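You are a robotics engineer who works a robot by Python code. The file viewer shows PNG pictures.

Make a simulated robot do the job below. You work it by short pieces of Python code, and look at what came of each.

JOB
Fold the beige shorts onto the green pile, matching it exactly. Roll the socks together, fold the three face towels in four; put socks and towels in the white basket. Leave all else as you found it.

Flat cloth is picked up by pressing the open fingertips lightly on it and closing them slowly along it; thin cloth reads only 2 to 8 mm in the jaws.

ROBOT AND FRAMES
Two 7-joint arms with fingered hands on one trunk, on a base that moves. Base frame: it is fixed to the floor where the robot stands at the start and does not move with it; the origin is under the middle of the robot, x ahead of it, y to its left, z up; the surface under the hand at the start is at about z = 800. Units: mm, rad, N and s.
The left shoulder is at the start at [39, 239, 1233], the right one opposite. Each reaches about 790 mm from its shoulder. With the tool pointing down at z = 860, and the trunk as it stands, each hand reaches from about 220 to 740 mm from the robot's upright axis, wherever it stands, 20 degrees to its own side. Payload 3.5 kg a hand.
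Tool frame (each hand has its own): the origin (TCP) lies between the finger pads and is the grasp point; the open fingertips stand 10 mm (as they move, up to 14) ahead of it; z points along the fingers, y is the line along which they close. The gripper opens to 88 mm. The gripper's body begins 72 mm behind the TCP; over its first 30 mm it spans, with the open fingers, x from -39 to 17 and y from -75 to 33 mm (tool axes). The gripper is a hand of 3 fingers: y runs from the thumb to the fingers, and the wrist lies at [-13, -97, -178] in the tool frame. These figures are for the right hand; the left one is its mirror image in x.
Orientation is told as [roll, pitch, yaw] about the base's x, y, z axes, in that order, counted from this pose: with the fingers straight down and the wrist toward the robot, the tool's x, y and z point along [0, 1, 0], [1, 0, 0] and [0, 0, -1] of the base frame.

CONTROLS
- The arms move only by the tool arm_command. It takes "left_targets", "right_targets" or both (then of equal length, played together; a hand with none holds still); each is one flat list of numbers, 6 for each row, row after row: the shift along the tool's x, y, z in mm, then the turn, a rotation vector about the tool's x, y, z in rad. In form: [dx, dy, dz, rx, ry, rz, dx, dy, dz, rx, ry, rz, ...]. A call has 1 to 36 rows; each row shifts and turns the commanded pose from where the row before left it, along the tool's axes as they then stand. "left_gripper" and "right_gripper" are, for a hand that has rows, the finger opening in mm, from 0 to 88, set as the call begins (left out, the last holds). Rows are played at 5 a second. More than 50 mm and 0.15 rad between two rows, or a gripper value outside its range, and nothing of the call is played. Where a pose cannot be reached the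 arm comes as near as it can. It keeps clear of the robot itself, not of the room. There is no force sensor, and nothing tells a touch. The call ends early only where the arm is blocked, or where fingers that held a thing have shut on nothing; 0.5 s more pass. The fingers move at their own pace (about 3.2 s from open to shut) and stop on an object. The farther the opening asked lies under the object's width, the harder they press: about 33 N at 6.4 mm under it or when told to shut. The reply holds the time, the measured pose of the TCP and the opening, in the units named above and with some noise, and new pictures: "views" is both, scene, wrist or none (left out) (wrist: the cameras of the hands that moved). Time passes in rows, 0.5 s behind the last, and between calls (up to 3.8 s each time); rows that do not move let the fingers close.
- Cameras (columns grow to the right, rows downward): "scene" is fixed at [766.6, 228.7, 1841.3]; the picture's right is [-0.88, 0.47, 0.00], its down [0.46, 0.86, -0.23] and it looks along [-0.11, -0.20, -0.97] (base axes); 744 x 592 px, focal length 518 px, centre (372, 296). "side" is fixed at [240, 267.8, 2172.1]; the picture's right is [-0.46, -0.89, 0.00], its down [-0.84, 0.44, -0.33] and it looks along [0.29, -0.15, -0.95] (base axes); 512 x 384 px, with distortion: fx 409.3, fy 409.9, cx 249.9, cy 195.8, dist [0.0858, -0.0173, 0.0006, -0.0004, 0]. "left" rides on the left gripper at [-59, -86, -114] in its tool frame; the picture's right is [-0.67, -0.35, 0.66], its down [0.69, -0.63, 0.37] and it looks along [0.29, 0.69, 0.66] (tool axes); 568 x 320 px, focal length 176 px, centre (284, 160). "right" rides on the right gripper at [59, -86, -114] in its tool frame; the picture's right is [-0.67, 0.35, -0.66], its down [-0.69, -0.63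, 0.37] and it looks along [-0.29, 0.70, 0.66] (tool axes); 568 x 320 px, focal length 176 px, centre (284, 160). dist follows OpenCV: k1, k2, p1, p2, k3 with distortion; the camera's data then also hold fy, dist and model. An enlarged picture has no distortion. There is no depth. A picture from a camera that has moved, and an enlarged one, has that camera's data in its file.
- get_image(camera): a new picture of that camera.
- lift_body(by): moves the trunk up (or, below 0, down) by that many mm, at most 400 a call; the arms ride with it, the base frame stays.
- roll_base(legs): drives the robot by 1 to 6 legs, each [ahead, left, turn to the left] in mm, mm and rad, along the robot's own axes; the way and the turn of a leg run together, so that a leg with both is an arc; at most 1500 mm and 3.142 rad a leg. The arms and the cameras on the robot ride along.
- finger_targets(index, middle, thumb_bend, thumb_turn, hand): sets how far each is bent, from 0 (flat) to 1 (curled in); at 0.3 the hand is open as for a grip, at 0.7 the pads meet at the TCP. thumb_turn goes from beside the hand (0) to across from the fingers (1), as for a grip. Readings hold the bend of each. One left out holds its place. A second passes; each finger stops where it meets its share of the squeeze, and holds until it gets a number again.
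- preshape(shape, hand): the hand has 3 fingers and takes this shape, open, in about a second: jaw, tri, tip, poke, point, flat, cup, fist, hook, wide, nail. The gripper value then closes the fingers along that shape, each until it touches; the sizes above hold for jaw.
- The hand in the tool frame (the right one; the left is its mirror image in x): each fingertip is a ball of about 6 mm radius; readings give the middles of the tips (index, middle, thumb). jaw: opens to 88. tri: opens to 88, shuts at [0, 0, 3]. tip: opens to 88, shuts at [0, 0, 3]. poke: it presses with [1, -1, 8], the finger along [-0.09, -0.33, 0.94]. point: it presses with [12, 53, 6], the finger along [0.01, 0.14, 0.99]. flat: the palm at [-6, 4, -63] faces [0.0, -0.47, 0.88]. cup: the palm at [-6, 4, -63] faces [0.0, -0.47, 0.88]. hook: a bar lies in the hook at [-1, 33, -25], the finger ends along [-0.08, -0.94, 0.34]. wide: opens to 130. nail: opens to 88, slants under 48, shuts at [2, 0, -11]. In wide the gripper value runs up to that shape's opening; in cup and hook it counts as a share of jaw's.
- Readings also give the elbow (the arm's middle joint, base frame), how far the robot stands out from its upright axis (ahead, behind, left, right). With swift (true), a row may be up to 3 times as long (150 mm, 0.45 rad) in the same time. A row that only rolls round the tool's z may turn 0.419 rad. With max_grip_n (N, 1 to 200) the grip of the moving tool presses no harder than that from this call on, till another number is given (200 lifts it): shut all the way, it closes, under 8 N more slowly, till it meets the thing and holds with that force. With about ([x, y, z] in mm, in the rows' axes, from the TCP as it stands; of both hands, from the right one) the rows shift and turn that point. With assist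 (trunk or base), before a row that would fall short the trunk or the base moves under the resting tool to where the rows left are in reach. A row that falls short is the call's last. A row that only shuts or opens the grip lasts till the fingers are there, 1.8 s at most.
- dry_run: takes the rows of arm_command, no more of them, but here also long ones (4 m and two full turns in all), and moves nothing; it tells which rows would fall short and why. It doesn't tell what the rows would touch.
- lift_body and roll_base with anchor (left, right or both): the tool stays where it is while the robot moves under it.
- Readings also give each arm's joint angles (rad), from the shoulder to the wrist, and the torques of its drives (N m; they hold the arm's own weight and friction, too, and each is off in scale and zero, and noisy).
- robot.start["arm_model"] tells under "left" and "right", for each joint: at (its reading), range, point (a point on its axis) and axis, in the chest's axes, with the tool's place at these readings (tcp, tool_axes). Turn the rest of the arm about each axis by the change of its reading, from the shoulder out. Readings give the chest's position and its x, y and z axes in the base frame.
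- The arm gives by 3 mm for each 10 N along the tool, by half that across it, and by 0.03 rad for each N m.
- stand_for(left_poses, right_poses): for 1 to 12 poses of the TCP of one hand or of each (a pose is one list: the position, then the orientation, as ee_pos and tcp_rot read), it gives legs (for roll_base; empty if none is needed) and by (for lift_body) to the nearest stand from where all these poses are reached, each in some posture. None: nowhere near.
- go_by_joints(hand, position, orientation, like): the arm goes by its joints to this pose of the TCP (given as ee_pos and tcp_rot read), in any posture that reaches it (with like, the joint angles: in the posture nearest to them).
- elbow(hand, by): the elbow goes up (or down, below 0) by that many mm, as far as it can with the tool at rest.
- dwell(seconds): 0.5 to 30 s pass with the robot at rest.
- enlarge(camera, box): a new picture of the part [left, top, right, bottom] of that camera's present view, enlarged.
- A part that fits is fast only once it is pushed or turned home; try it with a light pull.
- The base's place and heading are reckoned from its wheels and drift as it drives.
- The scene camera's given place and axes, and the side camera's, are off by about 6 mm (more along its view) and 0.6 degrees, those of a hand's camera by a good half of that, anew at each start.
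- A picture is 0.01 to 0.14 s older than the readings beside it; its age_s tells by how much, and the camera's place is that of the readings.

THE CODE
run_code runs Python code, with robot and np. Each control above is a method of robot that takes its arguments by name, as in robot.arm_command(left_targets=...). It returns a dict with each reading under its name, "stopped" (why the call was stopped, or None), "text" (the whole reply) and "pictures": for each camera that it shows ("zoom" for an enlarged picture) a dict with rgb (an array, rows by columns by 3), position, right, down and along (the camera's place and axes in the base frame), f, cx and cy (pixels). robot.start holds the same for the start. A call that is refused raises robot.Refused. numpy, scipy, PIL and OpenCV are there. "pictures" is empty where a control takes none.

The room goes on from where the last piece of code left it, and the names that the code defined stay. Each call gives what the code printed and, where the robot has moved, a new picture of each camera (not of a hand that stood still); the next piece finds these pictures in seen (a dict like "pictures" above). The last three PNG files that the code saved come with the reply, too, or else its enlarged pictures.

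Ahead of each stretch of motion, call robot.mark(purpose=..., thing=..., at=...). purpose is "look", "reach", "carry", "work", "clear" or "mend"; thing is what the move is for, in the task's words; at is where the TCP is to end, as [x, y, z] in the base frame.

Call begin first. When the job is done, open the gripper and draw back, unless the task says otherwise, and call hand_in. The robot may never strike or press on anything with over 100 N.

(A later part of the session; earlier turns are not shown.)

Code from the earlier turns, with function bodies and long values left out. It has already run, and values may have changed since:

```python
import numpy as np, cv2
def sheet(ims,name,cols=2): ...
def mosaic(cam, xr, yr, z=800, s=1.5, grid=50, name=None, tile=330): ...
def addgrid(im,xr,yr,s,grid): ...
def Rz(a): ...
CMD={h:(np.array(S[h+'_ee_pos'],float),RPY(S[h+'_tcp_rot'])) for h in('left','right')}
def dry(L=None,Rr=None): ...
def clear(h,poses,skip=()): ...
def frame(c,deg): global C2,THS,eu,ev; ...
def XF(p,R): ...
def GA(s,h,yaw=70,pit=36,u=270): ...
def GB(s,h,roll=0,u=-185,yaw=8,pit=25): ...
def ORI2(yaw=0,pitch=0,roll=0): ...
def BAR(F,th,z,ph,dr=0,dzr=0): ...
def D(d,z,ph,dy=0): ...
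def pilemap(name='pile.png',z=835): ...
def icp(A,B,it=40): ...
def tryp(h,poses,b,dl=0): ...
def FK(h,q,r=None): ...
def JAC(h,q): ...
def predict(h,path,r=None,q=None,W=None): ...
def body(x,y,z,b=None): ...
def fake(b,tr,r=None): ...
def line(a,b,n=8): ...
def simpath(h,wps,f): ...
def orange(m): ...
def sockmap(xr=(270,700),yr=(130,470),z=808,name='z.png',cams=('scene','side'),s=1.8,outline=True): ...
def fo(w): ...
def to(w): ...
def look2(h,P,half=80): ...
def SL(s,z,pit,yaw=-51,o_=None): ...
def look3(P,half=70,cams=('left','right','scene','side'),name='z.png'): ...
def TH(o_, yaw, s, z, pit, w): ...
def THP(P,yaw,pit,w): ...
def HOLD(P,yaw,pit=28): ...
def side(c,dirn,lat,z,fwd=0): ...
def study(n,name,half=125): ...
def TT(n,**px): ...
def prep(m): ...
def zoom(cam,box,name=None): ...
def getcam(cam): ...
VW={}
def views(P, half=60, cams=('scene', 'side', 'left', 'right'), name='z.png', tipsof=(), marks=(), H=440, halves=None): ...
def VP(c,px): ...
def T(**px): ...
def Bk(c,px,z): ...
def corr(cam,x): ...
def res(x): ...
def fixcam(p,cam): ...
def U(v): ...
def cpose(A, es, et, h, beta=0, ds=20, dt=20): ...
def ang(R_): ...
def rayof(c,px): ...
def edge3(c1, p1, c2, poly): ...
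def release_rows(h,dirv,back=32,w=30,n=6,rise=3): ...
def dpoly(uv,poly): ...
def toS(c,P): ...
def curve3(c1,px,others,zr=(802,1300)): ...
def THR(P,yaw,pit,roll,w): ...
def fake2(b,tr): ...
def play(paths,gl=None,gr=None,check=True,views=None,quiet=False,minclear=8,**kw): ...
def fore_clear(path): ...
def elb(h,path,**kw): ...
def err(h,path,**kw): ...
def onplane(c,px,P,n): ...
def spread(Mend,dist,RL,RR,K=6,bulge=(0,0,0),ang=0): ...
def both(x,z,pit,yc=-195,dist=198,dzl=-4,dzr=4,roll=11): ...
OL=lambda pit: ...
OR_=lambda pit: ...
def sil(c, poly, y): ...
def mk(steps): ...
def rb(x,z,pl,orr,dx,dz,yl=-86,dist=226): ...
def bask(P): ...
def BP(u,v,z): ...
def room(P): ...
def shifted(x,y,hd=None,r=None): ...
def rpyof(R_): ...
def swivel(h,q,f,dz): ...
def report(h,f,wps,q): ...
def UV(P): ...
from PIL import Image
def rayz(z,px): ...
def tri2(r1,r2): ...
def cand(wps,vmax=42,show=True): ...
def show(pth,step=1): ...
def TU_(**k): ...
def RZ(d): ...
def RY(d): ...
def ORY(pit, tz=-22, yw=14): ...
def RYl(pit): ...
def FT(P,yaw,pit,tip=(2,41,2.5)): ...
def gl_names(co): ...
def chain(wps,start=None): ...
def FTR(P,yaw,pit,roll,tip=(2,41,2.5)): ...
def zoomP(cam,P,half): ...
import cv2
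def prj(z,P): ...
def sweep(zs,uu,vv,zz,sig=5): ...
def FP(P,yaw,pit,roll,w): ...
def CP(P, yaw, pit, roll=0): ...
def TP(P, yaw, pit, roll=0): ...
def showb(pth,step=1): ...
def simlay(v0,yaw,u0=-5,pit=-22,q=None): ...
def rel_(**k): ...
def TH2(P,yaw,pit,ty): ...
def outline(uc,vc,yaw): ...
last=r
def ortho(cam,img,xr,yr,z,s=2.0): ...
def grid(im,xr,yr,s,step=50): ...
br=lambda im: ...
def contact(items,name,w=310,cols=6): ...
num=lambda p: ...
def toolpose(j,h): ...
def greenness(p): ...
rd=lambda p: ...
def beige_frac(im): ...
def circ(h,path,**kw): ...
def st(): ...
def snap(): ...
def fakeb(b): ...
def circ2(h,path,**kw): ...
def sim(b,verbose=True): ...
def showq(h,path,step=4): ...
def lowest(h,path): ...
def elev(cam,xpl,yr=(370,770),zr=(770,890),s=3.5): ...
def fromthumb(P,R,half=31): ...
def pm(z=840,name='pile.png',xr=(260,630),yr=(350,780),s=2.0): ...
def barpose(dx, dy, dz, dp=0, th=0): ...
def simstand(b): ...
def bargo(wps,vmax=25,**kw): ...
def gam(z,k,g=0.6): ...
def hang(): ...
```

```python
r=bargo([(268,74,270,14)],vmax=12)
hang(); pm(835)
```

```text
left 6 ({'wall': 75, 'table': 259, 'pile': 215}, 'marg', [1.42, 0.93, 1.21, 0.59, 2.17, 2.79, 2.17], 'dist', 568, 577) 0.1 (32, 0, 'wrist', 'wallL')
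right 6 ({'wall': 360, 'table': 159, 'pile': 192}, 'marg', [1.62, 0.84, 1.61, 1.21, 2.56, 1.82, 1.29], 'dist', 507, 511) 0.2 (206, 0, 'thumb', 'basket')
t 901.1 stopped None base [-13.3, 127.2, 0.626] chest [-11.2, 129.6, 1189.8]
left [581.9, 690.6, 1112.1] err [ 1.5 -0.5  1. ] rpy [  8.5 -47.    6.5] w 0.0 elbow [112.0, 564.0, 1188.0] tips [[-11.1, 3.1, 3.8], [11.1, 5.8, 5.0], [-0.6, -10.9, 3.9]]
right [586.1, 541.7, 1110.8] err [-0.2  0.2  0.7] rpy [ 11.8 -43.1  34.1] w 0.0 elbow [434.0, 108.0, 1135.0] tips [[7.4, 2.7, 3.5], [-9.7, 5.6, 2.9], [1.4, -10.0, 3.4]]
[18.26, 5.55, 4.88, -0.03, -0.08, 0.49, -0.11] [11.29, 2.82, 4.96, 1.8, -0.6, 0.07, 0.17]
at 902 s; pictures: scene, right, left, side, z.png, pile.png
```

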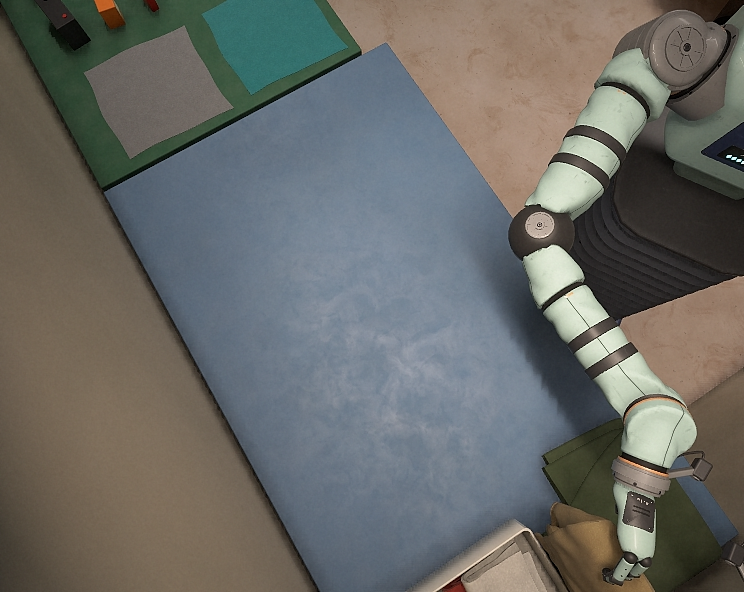

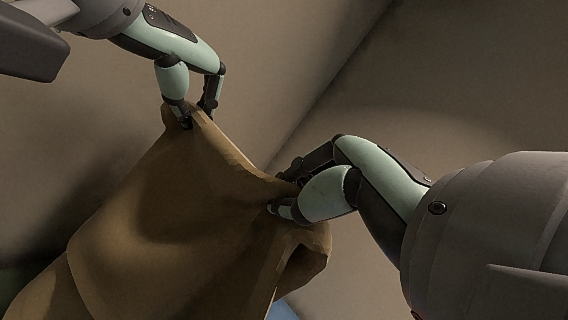

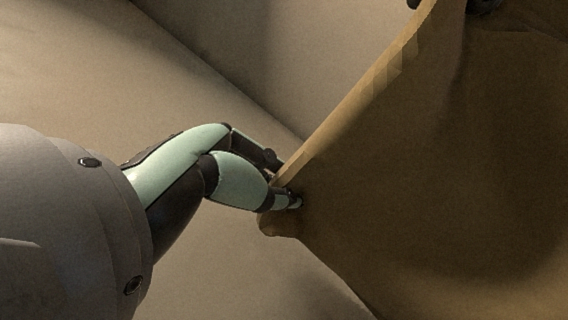

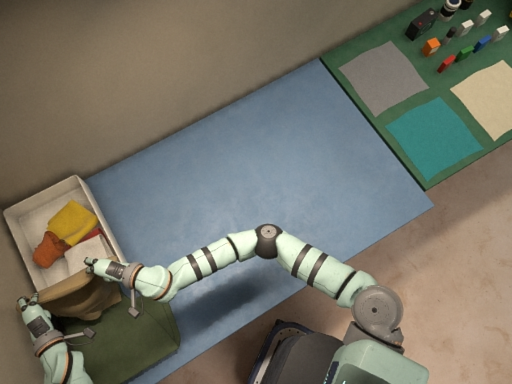

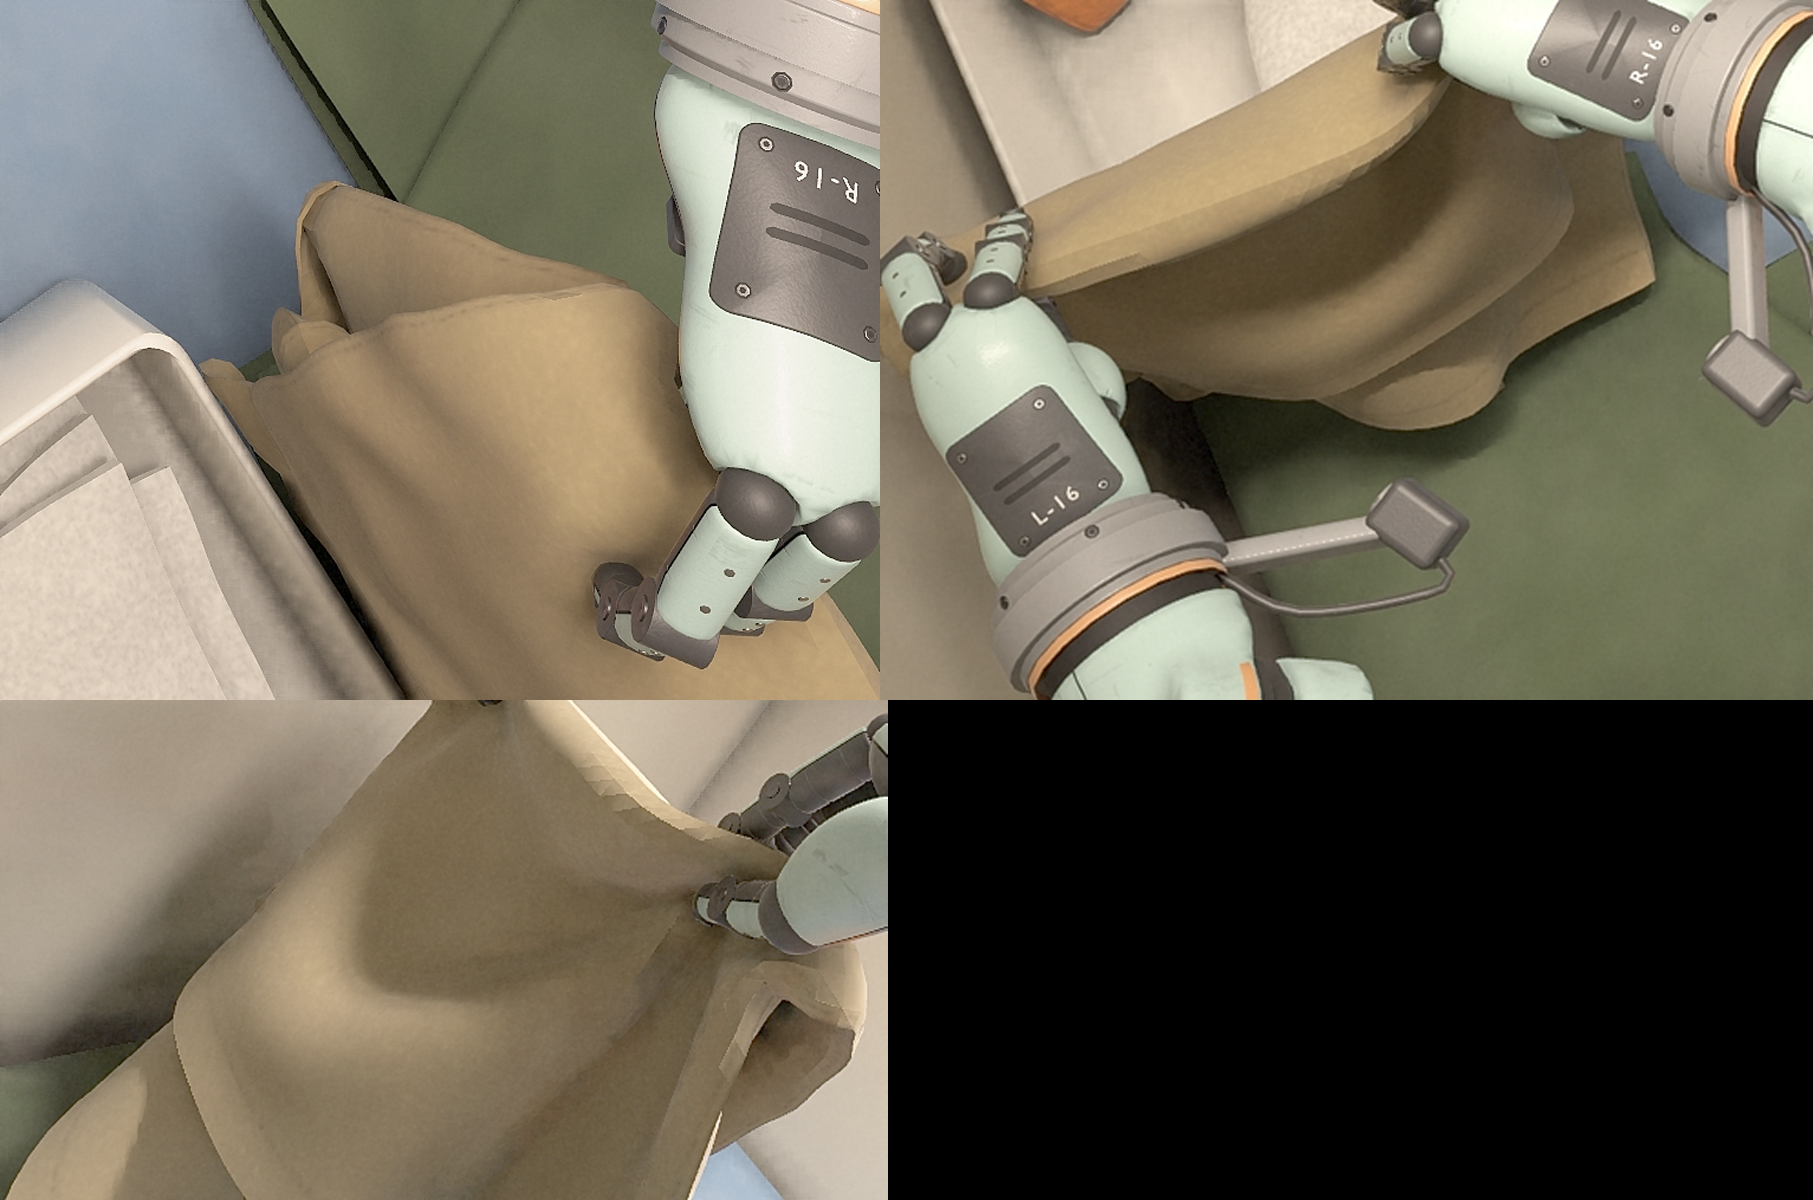

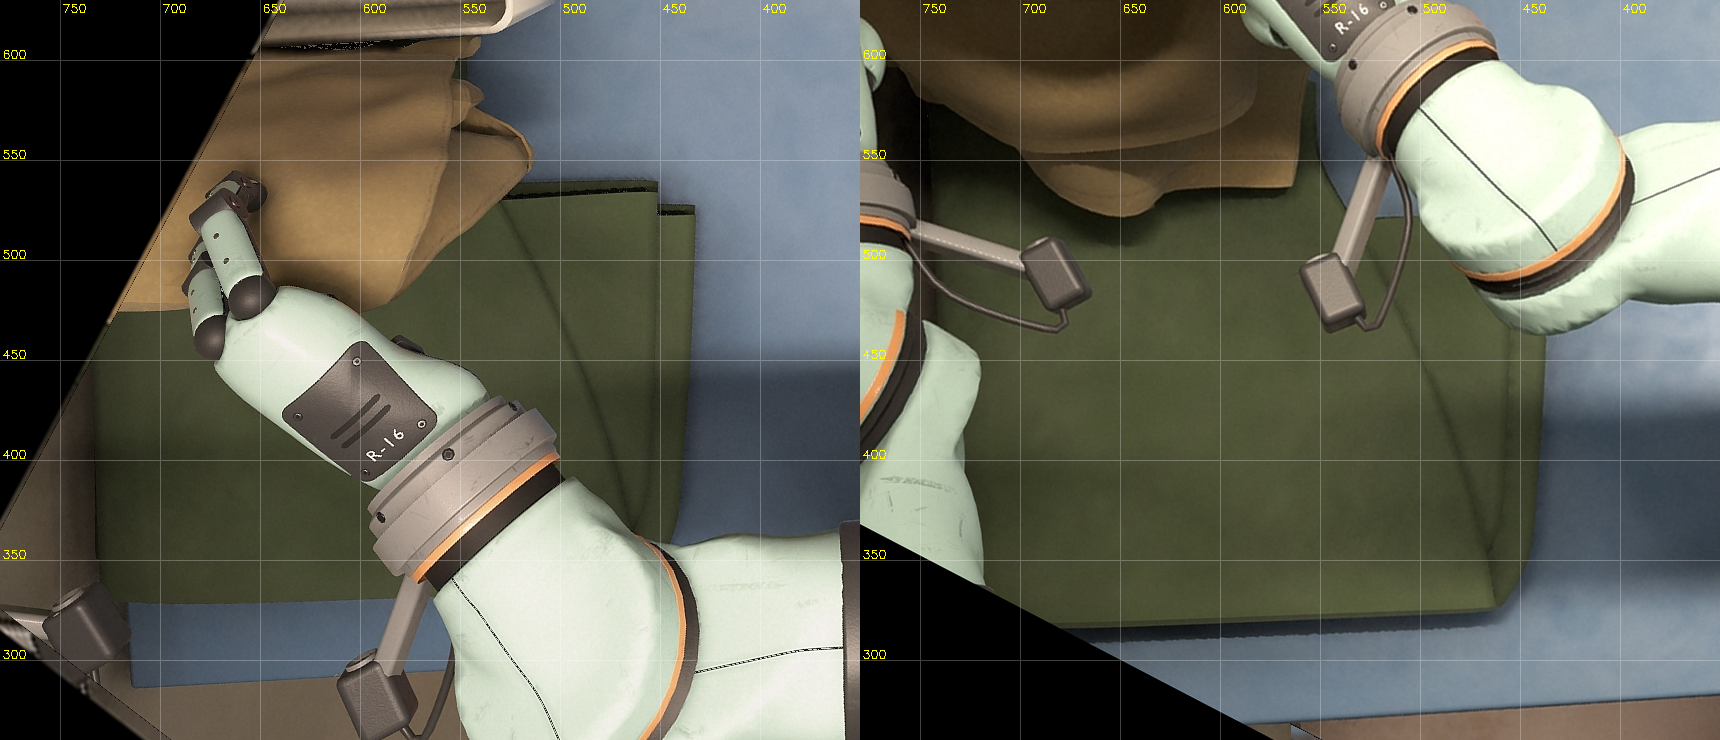

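```python
lay1=[(266,74,255,14),(230,74,255,14),(195,74,253,14),(168,74,245,13),(135,74,208,11)]
lay2=[(88,74,160,8),(35,74,105,5),(-10,74,50,2),(-45,74,12,-3)]
ps=[barpose(*a) for a in lay1+lay2]
pl=[x for a,b in zip([CMD['left']]+[p[0] for p in ps],[p[0] for p in ps]) for x in line(a,b,3)]
pr=[x for a,b in zip([CMD['right']]+[p[1] for p in ps],[p[1] for p in ps]) for x in line(a,b,3)]
print(circ2('left',pl),circ2('right',pr),clear('left',pl),clear('right',pr)); t=dry(L=pl,Rr=pr); print(t[:250])
r=bargo(lay1,vmax=[8,16,16,16,16])
hang(); pm(835)
```

```text
({'wall': 15, 'table': 182, 'pile': 157}, 'marg', [1.34, 0.93, 1.25, 0.61, 2.18, 2.27, 2.16], 'dist', 460, 575) ({'wall': 356, 'table': 88, 'pile': 100}, 'marg', [1.62, 0.24, 1.13, 0.96, 2.25, 1.24, 0.5], 'dist', 458, 542) (17, 26, 'wrist', 'wallL') (51, 26, 'thumb', 'table')
every row is in reach
left fingertips at the last pose, as now bent (base frame): [[276.0, 681.0, 854.0], [272.0, 703.0, 857.0], [267.0, 691.0, 842.0]]
right fingertips at the last pose, as now bent (base frame): [[271.0, 551.0, 854.0], [284.0, 540.0
left 13 ({'wall': 22, 'table': 207, 'pile': 171}, 'marg', [1.43, 0.93, 1.24, 0.6, 2.17, 2.52, 2.16], 'dist', 480, 576) 0.3 (26, 11, 'wrist', 'wallL')
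right 13 ({'wall': 357, 'table': 114, 'pile': 166}, 'marg', [1.61, 0.71, 1.56, 0.96, 2.56, 1.44, 1.12], 'dist', 459, 510) 0.3 (221, 10, 'knuckle', 'wallL')
t 905.6 stopped None base [-13.3, 127.2, 0.626] chest [-12.7, 129.3, 1190.8]
left [447.4, 690.2, 1049.9] err [ 0.  -0.9  0.8] rpy [  8.  -50.1   7. ] w 0.0 elbow [-35.0, 616.0, 1069.0] tips [[-11.1, 3.1, 3.8], [11.1, 5.8, 5.0], [-0.6, -10.9, 3.9]]
right [453.1, 541.5, 1048.7] err [-0.2 -0.   0.6] rpy [ 12.2 -45.8  33.7] w 0.0 elbow [394.0, 117.0, 1057.0] tips [[7.4, 2.7, 3.5], [-9.7, 5.6, 2.9], [1.4, -10.0, 3.4]]
[14.08, 5.74, 6.48, 2.66, -0.16, 0.45, -0.07] [9.7, 0.85, 5.03, 3.38, -0.57, -0.07, 0.24]
at 906 s; pictures: scene, right, left, side, z.png, pile.png
```

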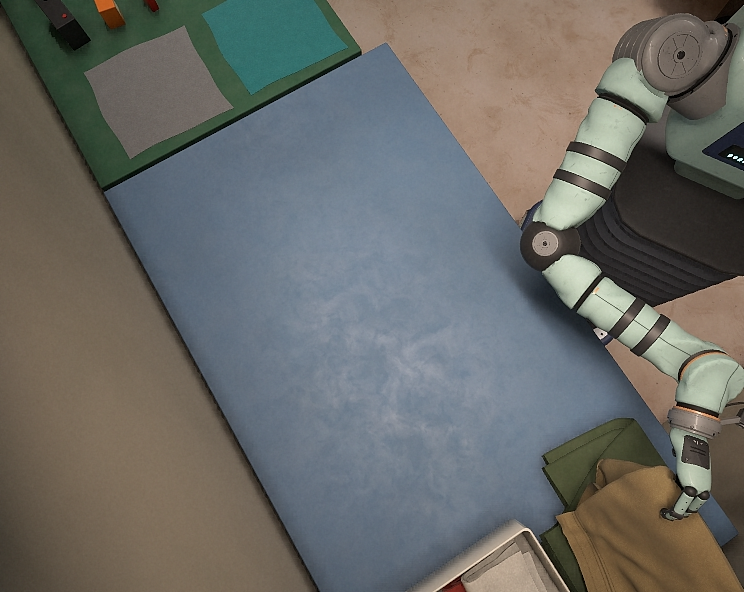

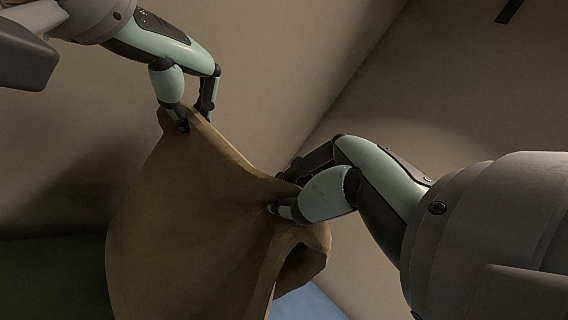

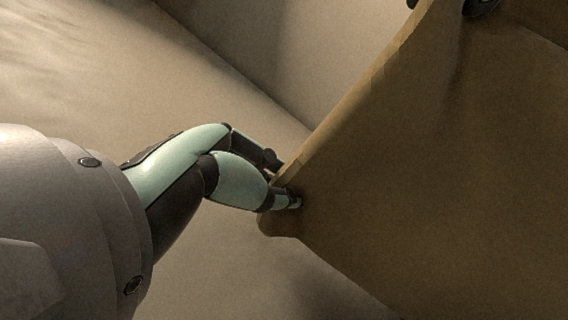

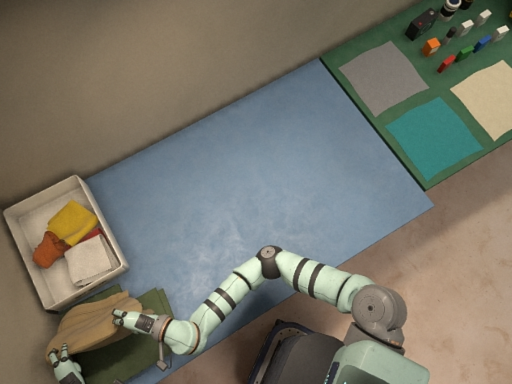

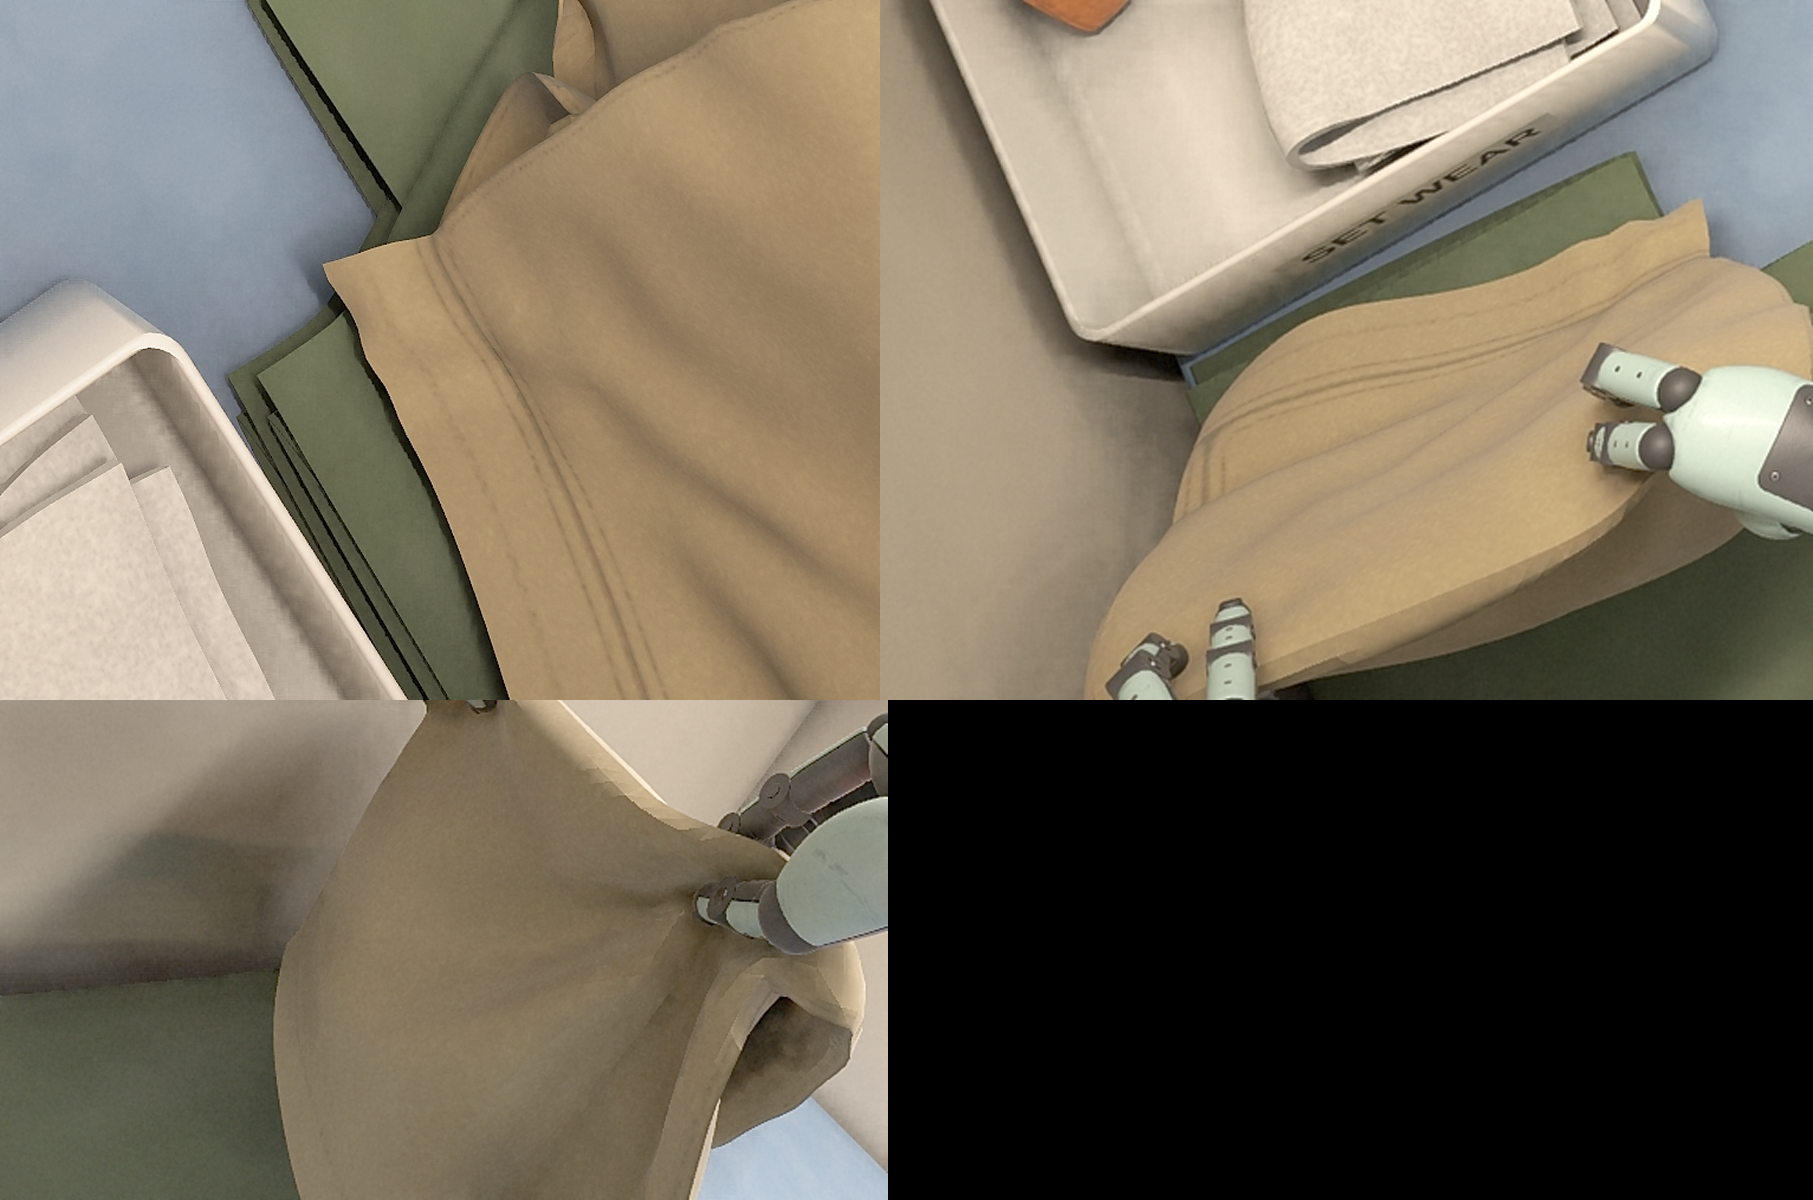

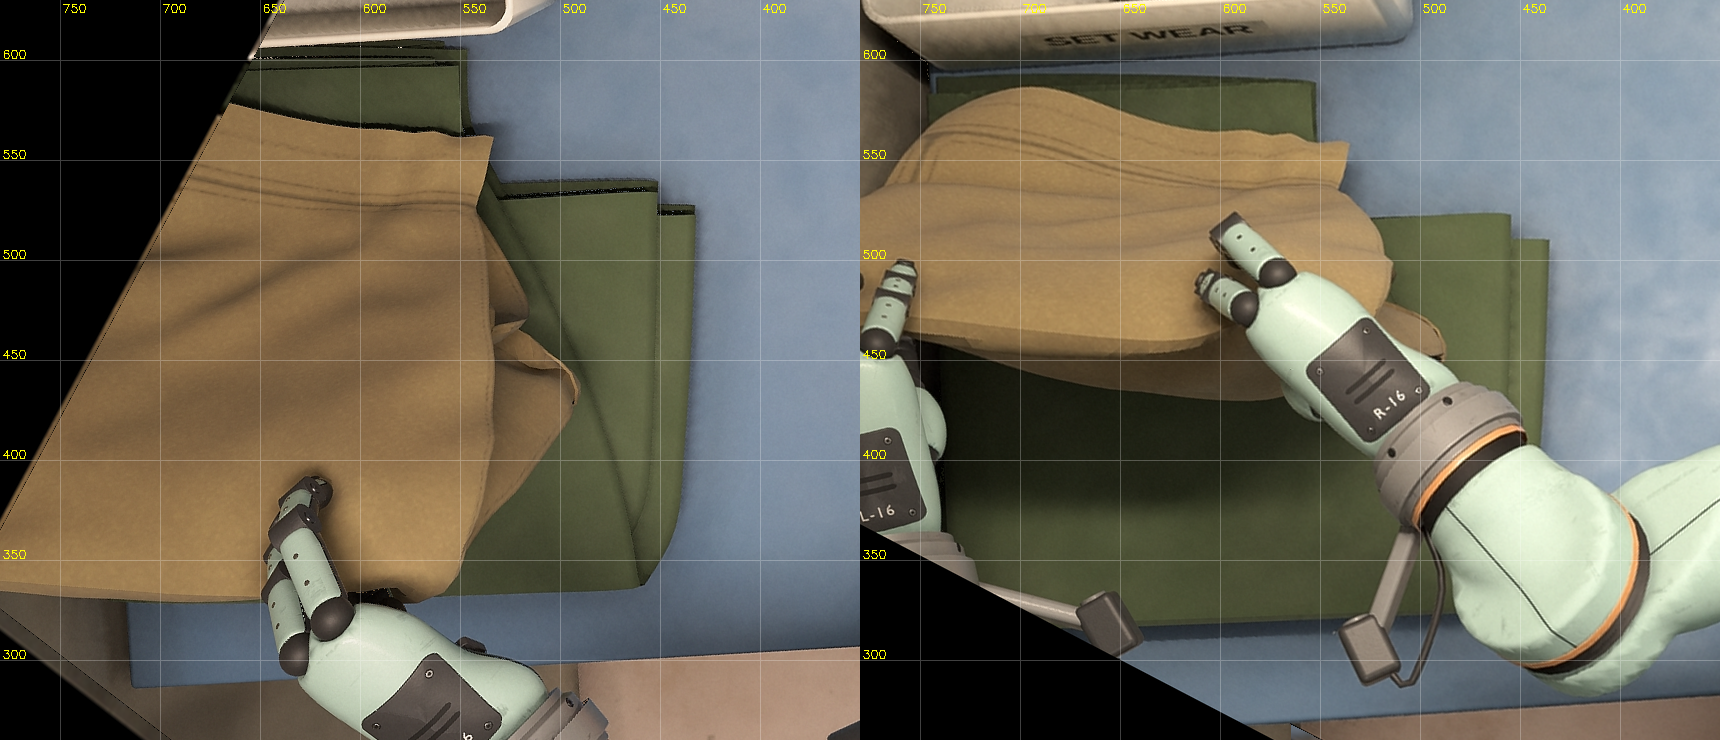

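```python
r=bargo([(140,74,193,11),(100,74,183,9),(60,74,150,7),(15,74,100,4)],vmax=[8,16,18,18])
def under():
    a=gam(zoom('right',[0,60,400,320]),1,0.55); b=gam(zoom('left',[200,60,568,320]),1,0.55)
    sheet([cv2.resize(a,None,fx=880/a.shape[1],fy=880/a.shape[1]),cv2.resize(b,None,fx=880/b.shape[1],fy=880/b.shape[1])],'z.png')
under(); pm(838,xr=(230,620))
```

```text
left 13 ({'wall': 13, 'table': 192, 'pile': 164}, 'marg', [1.51, 1.11, 1.9, 0.92, 2.56, 2.57, 2.16], 'dist', 453, 486) 0.3 (20, 11, 'wrist', 'wallL')
right 13 ({'wall': 357, 'table': 91, 'pile': 127}, 'marg', [1.83, 0.46, 1.33, 0.95, 2.52, 1.3, 0.85], 'dist', 458, 482) 0.1 (117, 12, 'thumb', 'table')
t 909.5 stopped None base [-13.3, 127.2, 0.626] chest [-14.1, 129.0, 1190.6]
left [328.0, 690.2, 941.5] err [ 0.6 -0.9  0.4] rpy [  7.7 -56.8   7. ] w 0.0 elbow [-142.9, 557.0, 972.0] tips [[-11.1, 3.1, 3.8], [11.1, 5.8, 5.0], [-0.6, -10.9, 3.9]]
right [333.3, 541.4, 940.7] err [-0.  -0.1  0.6] rpy [ 12.1 -52.7  33.9] w 0.0 elbow [319.0, 129.0, 988.0] tips [[7.4, 2.7, 3.5], [-9.7, 5.6, 2.9], [1.4, -10.0, 3.4]]
[9.69, 6.19, 4.84, 3.64, 0.04, 0.51, -0.05] [7.82, -1.62, 3.98, 3.75, -0.67, -0.31, 0.3]
at 909 s; pictures: scene, right, left, side, z.png, pile.png
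```

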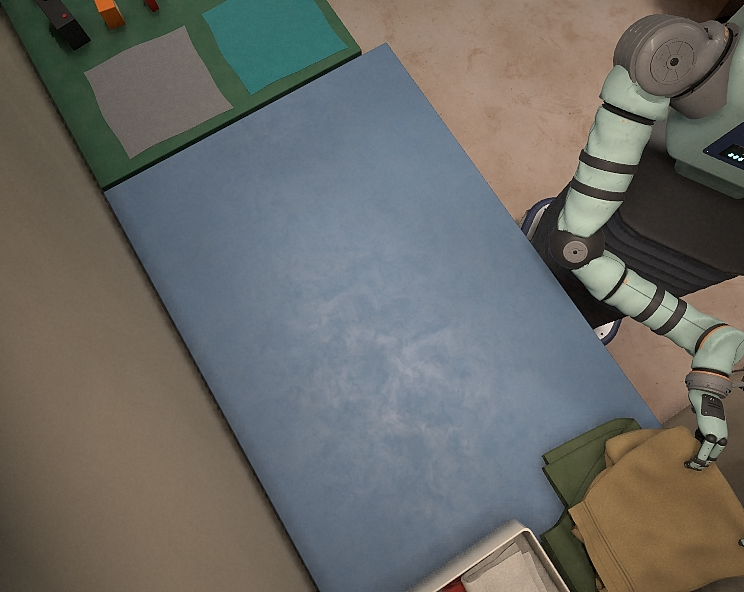

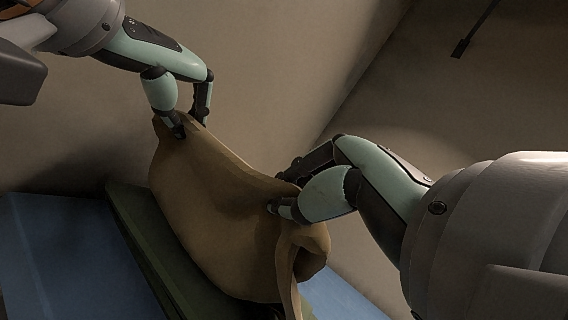

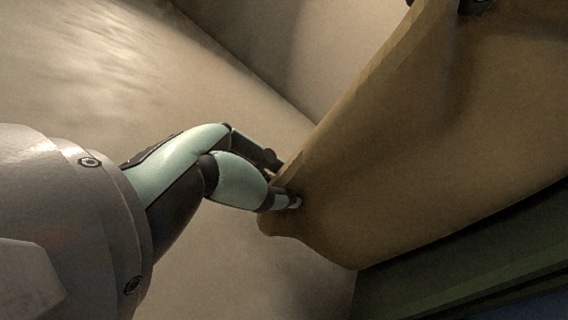

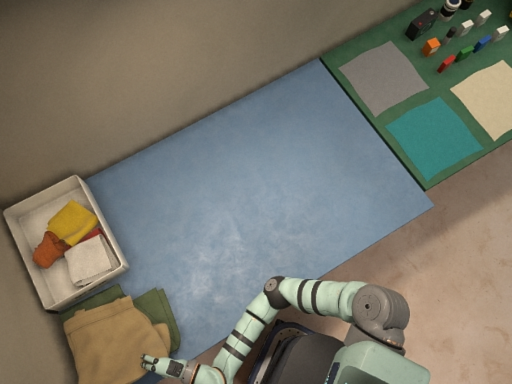

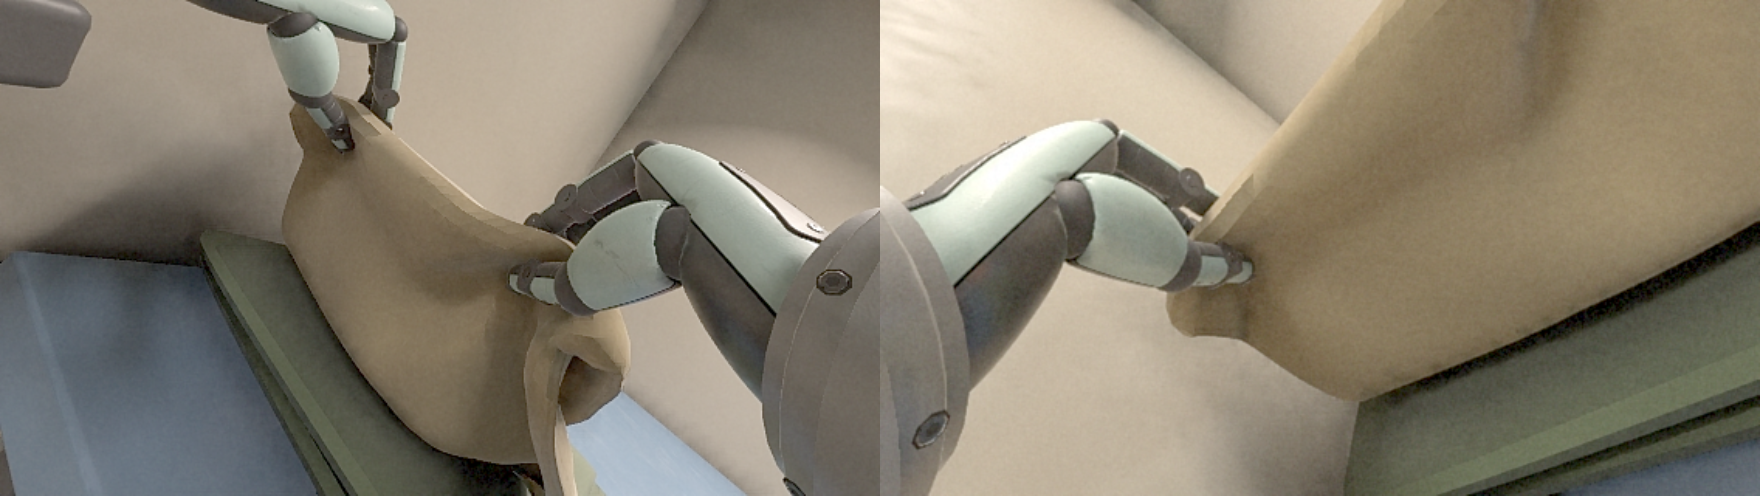

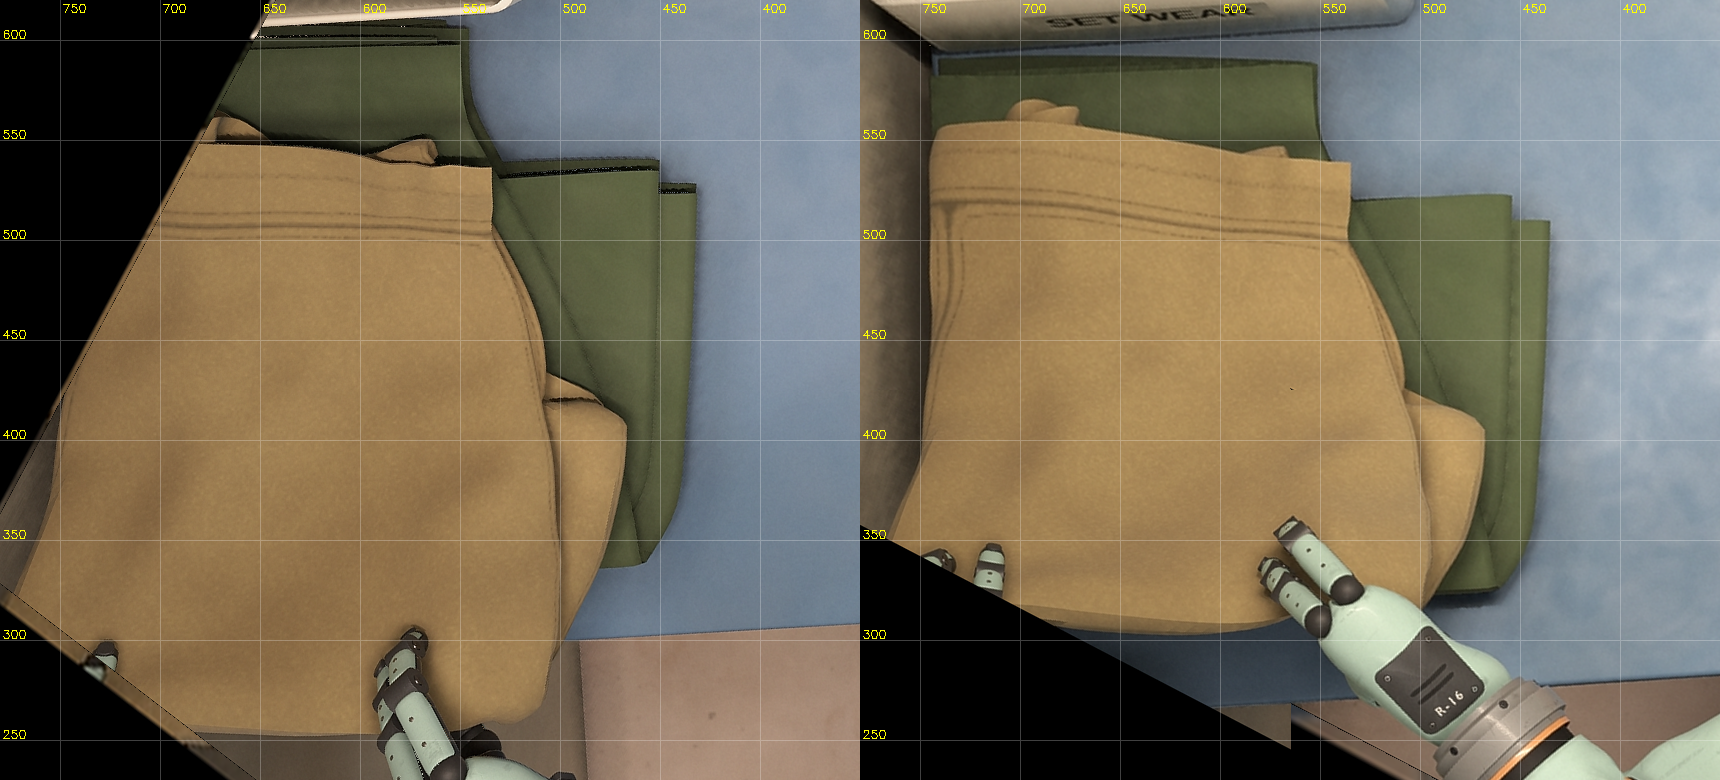

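```python
xr,yr=(380,610),(430,770); s=2.8
ims=[addgrid(mosaic(c,xr,yr,z=836,s=s,grid=0,tile=180),xr,yr,s,50) for c in ('scene','side')]
z1=zoom('scene',[555,490,640,592]); z2=zoom('scene',[590,405,660,475]); z3=zoom('side',[55,290,115,335])
ims+= [np.hstack([gam(z1,640/z1['rgb'].shape[0],0.8)[:640,:520],gam(z2,430/z2['rgb'].shape[0],0.8)[:430,:430].repeat(1,0).__array__() if False else cv2.resize(gam(z2,1,0.8),(430,640))]), gam(z3,640/z3['rgb'].shape[0],0.8)]
sheet(ims,'z.png')
```

```text
at 909 s; pictures: z.png
```

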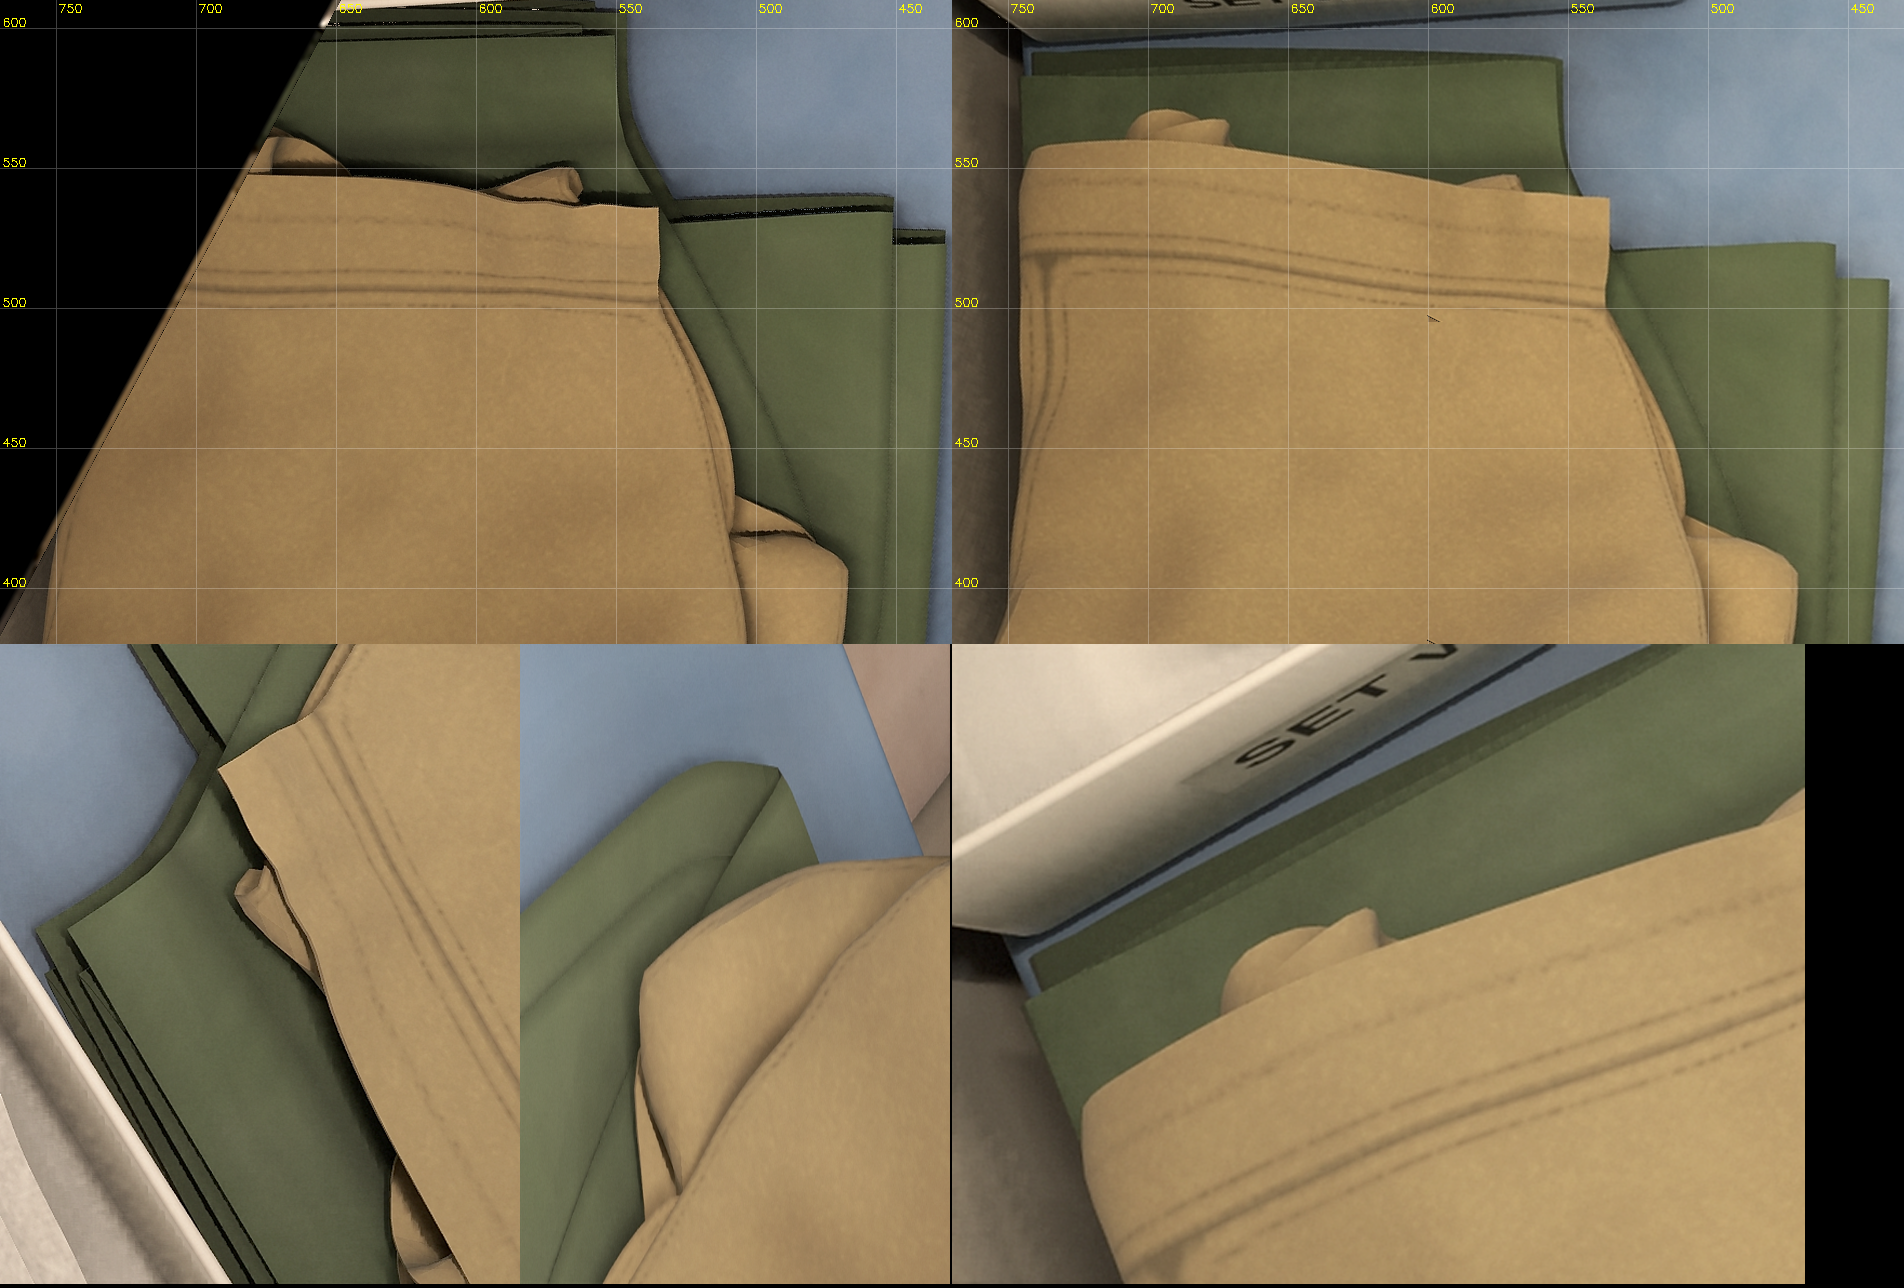

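```python
up=[(95,70,190,9),(185,64,285,14),(215,60,326,14),(266,58,328,14)]
ps=[barpose(*a) for a in up]
print(dry(L=[p[0] for p in ps],Rr=[p[1] for p in ps])[:200])
r=bargo(up,vmax=[26,26,22,18])
b0=last['robot x, y, heading']; hd=np.degrees(b0[2]); b=(b0[0]+110,b0[1]+16,hd); f=fakeb(b)
for k,h in enumerate(('left','right')):
    s0_=(CMD[h][0]+[110,16,0],CMD[h][1])
    arc=[(378,74,277,14),(285,74,270,14),(290,74,225,12),(305,74,190,10),(230,74,180,8),(168,74,127,6),(140,74,45,2)]
    pp=chain([barpose(*a)[k] for a in arc],s0_)
    print(h,circ2(h,pp,r=f),err(h,pp,r=f),clear(h,pp))
hang()
```

```text
every row is in reach
left fingertips at the last pose, as now bent (base frame): [[586.0, 664.0, 1168.0], [584.0, 686.0, 1172.0], [574.0, 674.0, 1159.0]]
right fingertips at the last pose, as now ben
left 17 ({'wall': 14, 'table': 193, 'pile': 165}, 'marg', [1.37, 0.99, 1.32, 0.72, 1.88, 2.46, 2.15], 'dist', 452, 567) 0.2 (20, 0, 'wrist', 'wallL')
right 17 ({'wall': 357, 'table': 91, 'pile': 129}, 'marg', [1.58, 0.48, 1.33, 0.91, 2.42, 1.3, 0.85], 'dist', 449, 497) 0.1 (121, 0, 'thumb', 'table')
t 914.0 stopped None base [-13.3, 127.2, 0.626] chest [-11.6, 129.3, 1190.8]
left [578.1, 674.3, 1169.4] err [-0.3 -0.8  0.3] rpy [  8.  -47.1   7. ] w 0.0 elbow [100.0, 575.1, 1208.0] tips [[-11.1, 3.1, 3.8], [11.1, 5.8, 5.0], [-0.6, -10.9, 3.9]]
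right [584.2, 525.2, 1168.4] err [-0.1 -0.3  0.3] rpy [ 11.9 -43.1  34.3] w 0.0 elbow [441.0, 100.0, 1150.0] tips [[7.4, 2.7, 3.5], [-9.7, 5.6, 2.9], [1.4, -10.0, 3.4]]
[18.6, 5.29, 5.05, -0.08, 0.0, 0.7, -0.09] [11.26, 2.66, 4.85, 1.83, -0.54, 0.07, 0.23]
left ({'wall': 6, 'table': 93, 'pile': 58}, 'marg', [1.39, 0.94, 1.36, 0.71, 1.96, 2.41, 2.21], 'dist', 452, 568) 0.3 (27, 55, 'wrist', 'wallL')
right ({'wall': 355, 'table': 59, 'pile': 93}, 'marg', [1.6, 0.47, 1.3, 0.91, 2.31, 1.38, 0.73], 'dist', 449, 501) 0.3 (49, 55, 'wrist', 'table')
at 915 s; pictures: scene, right, left, side, z.png
```

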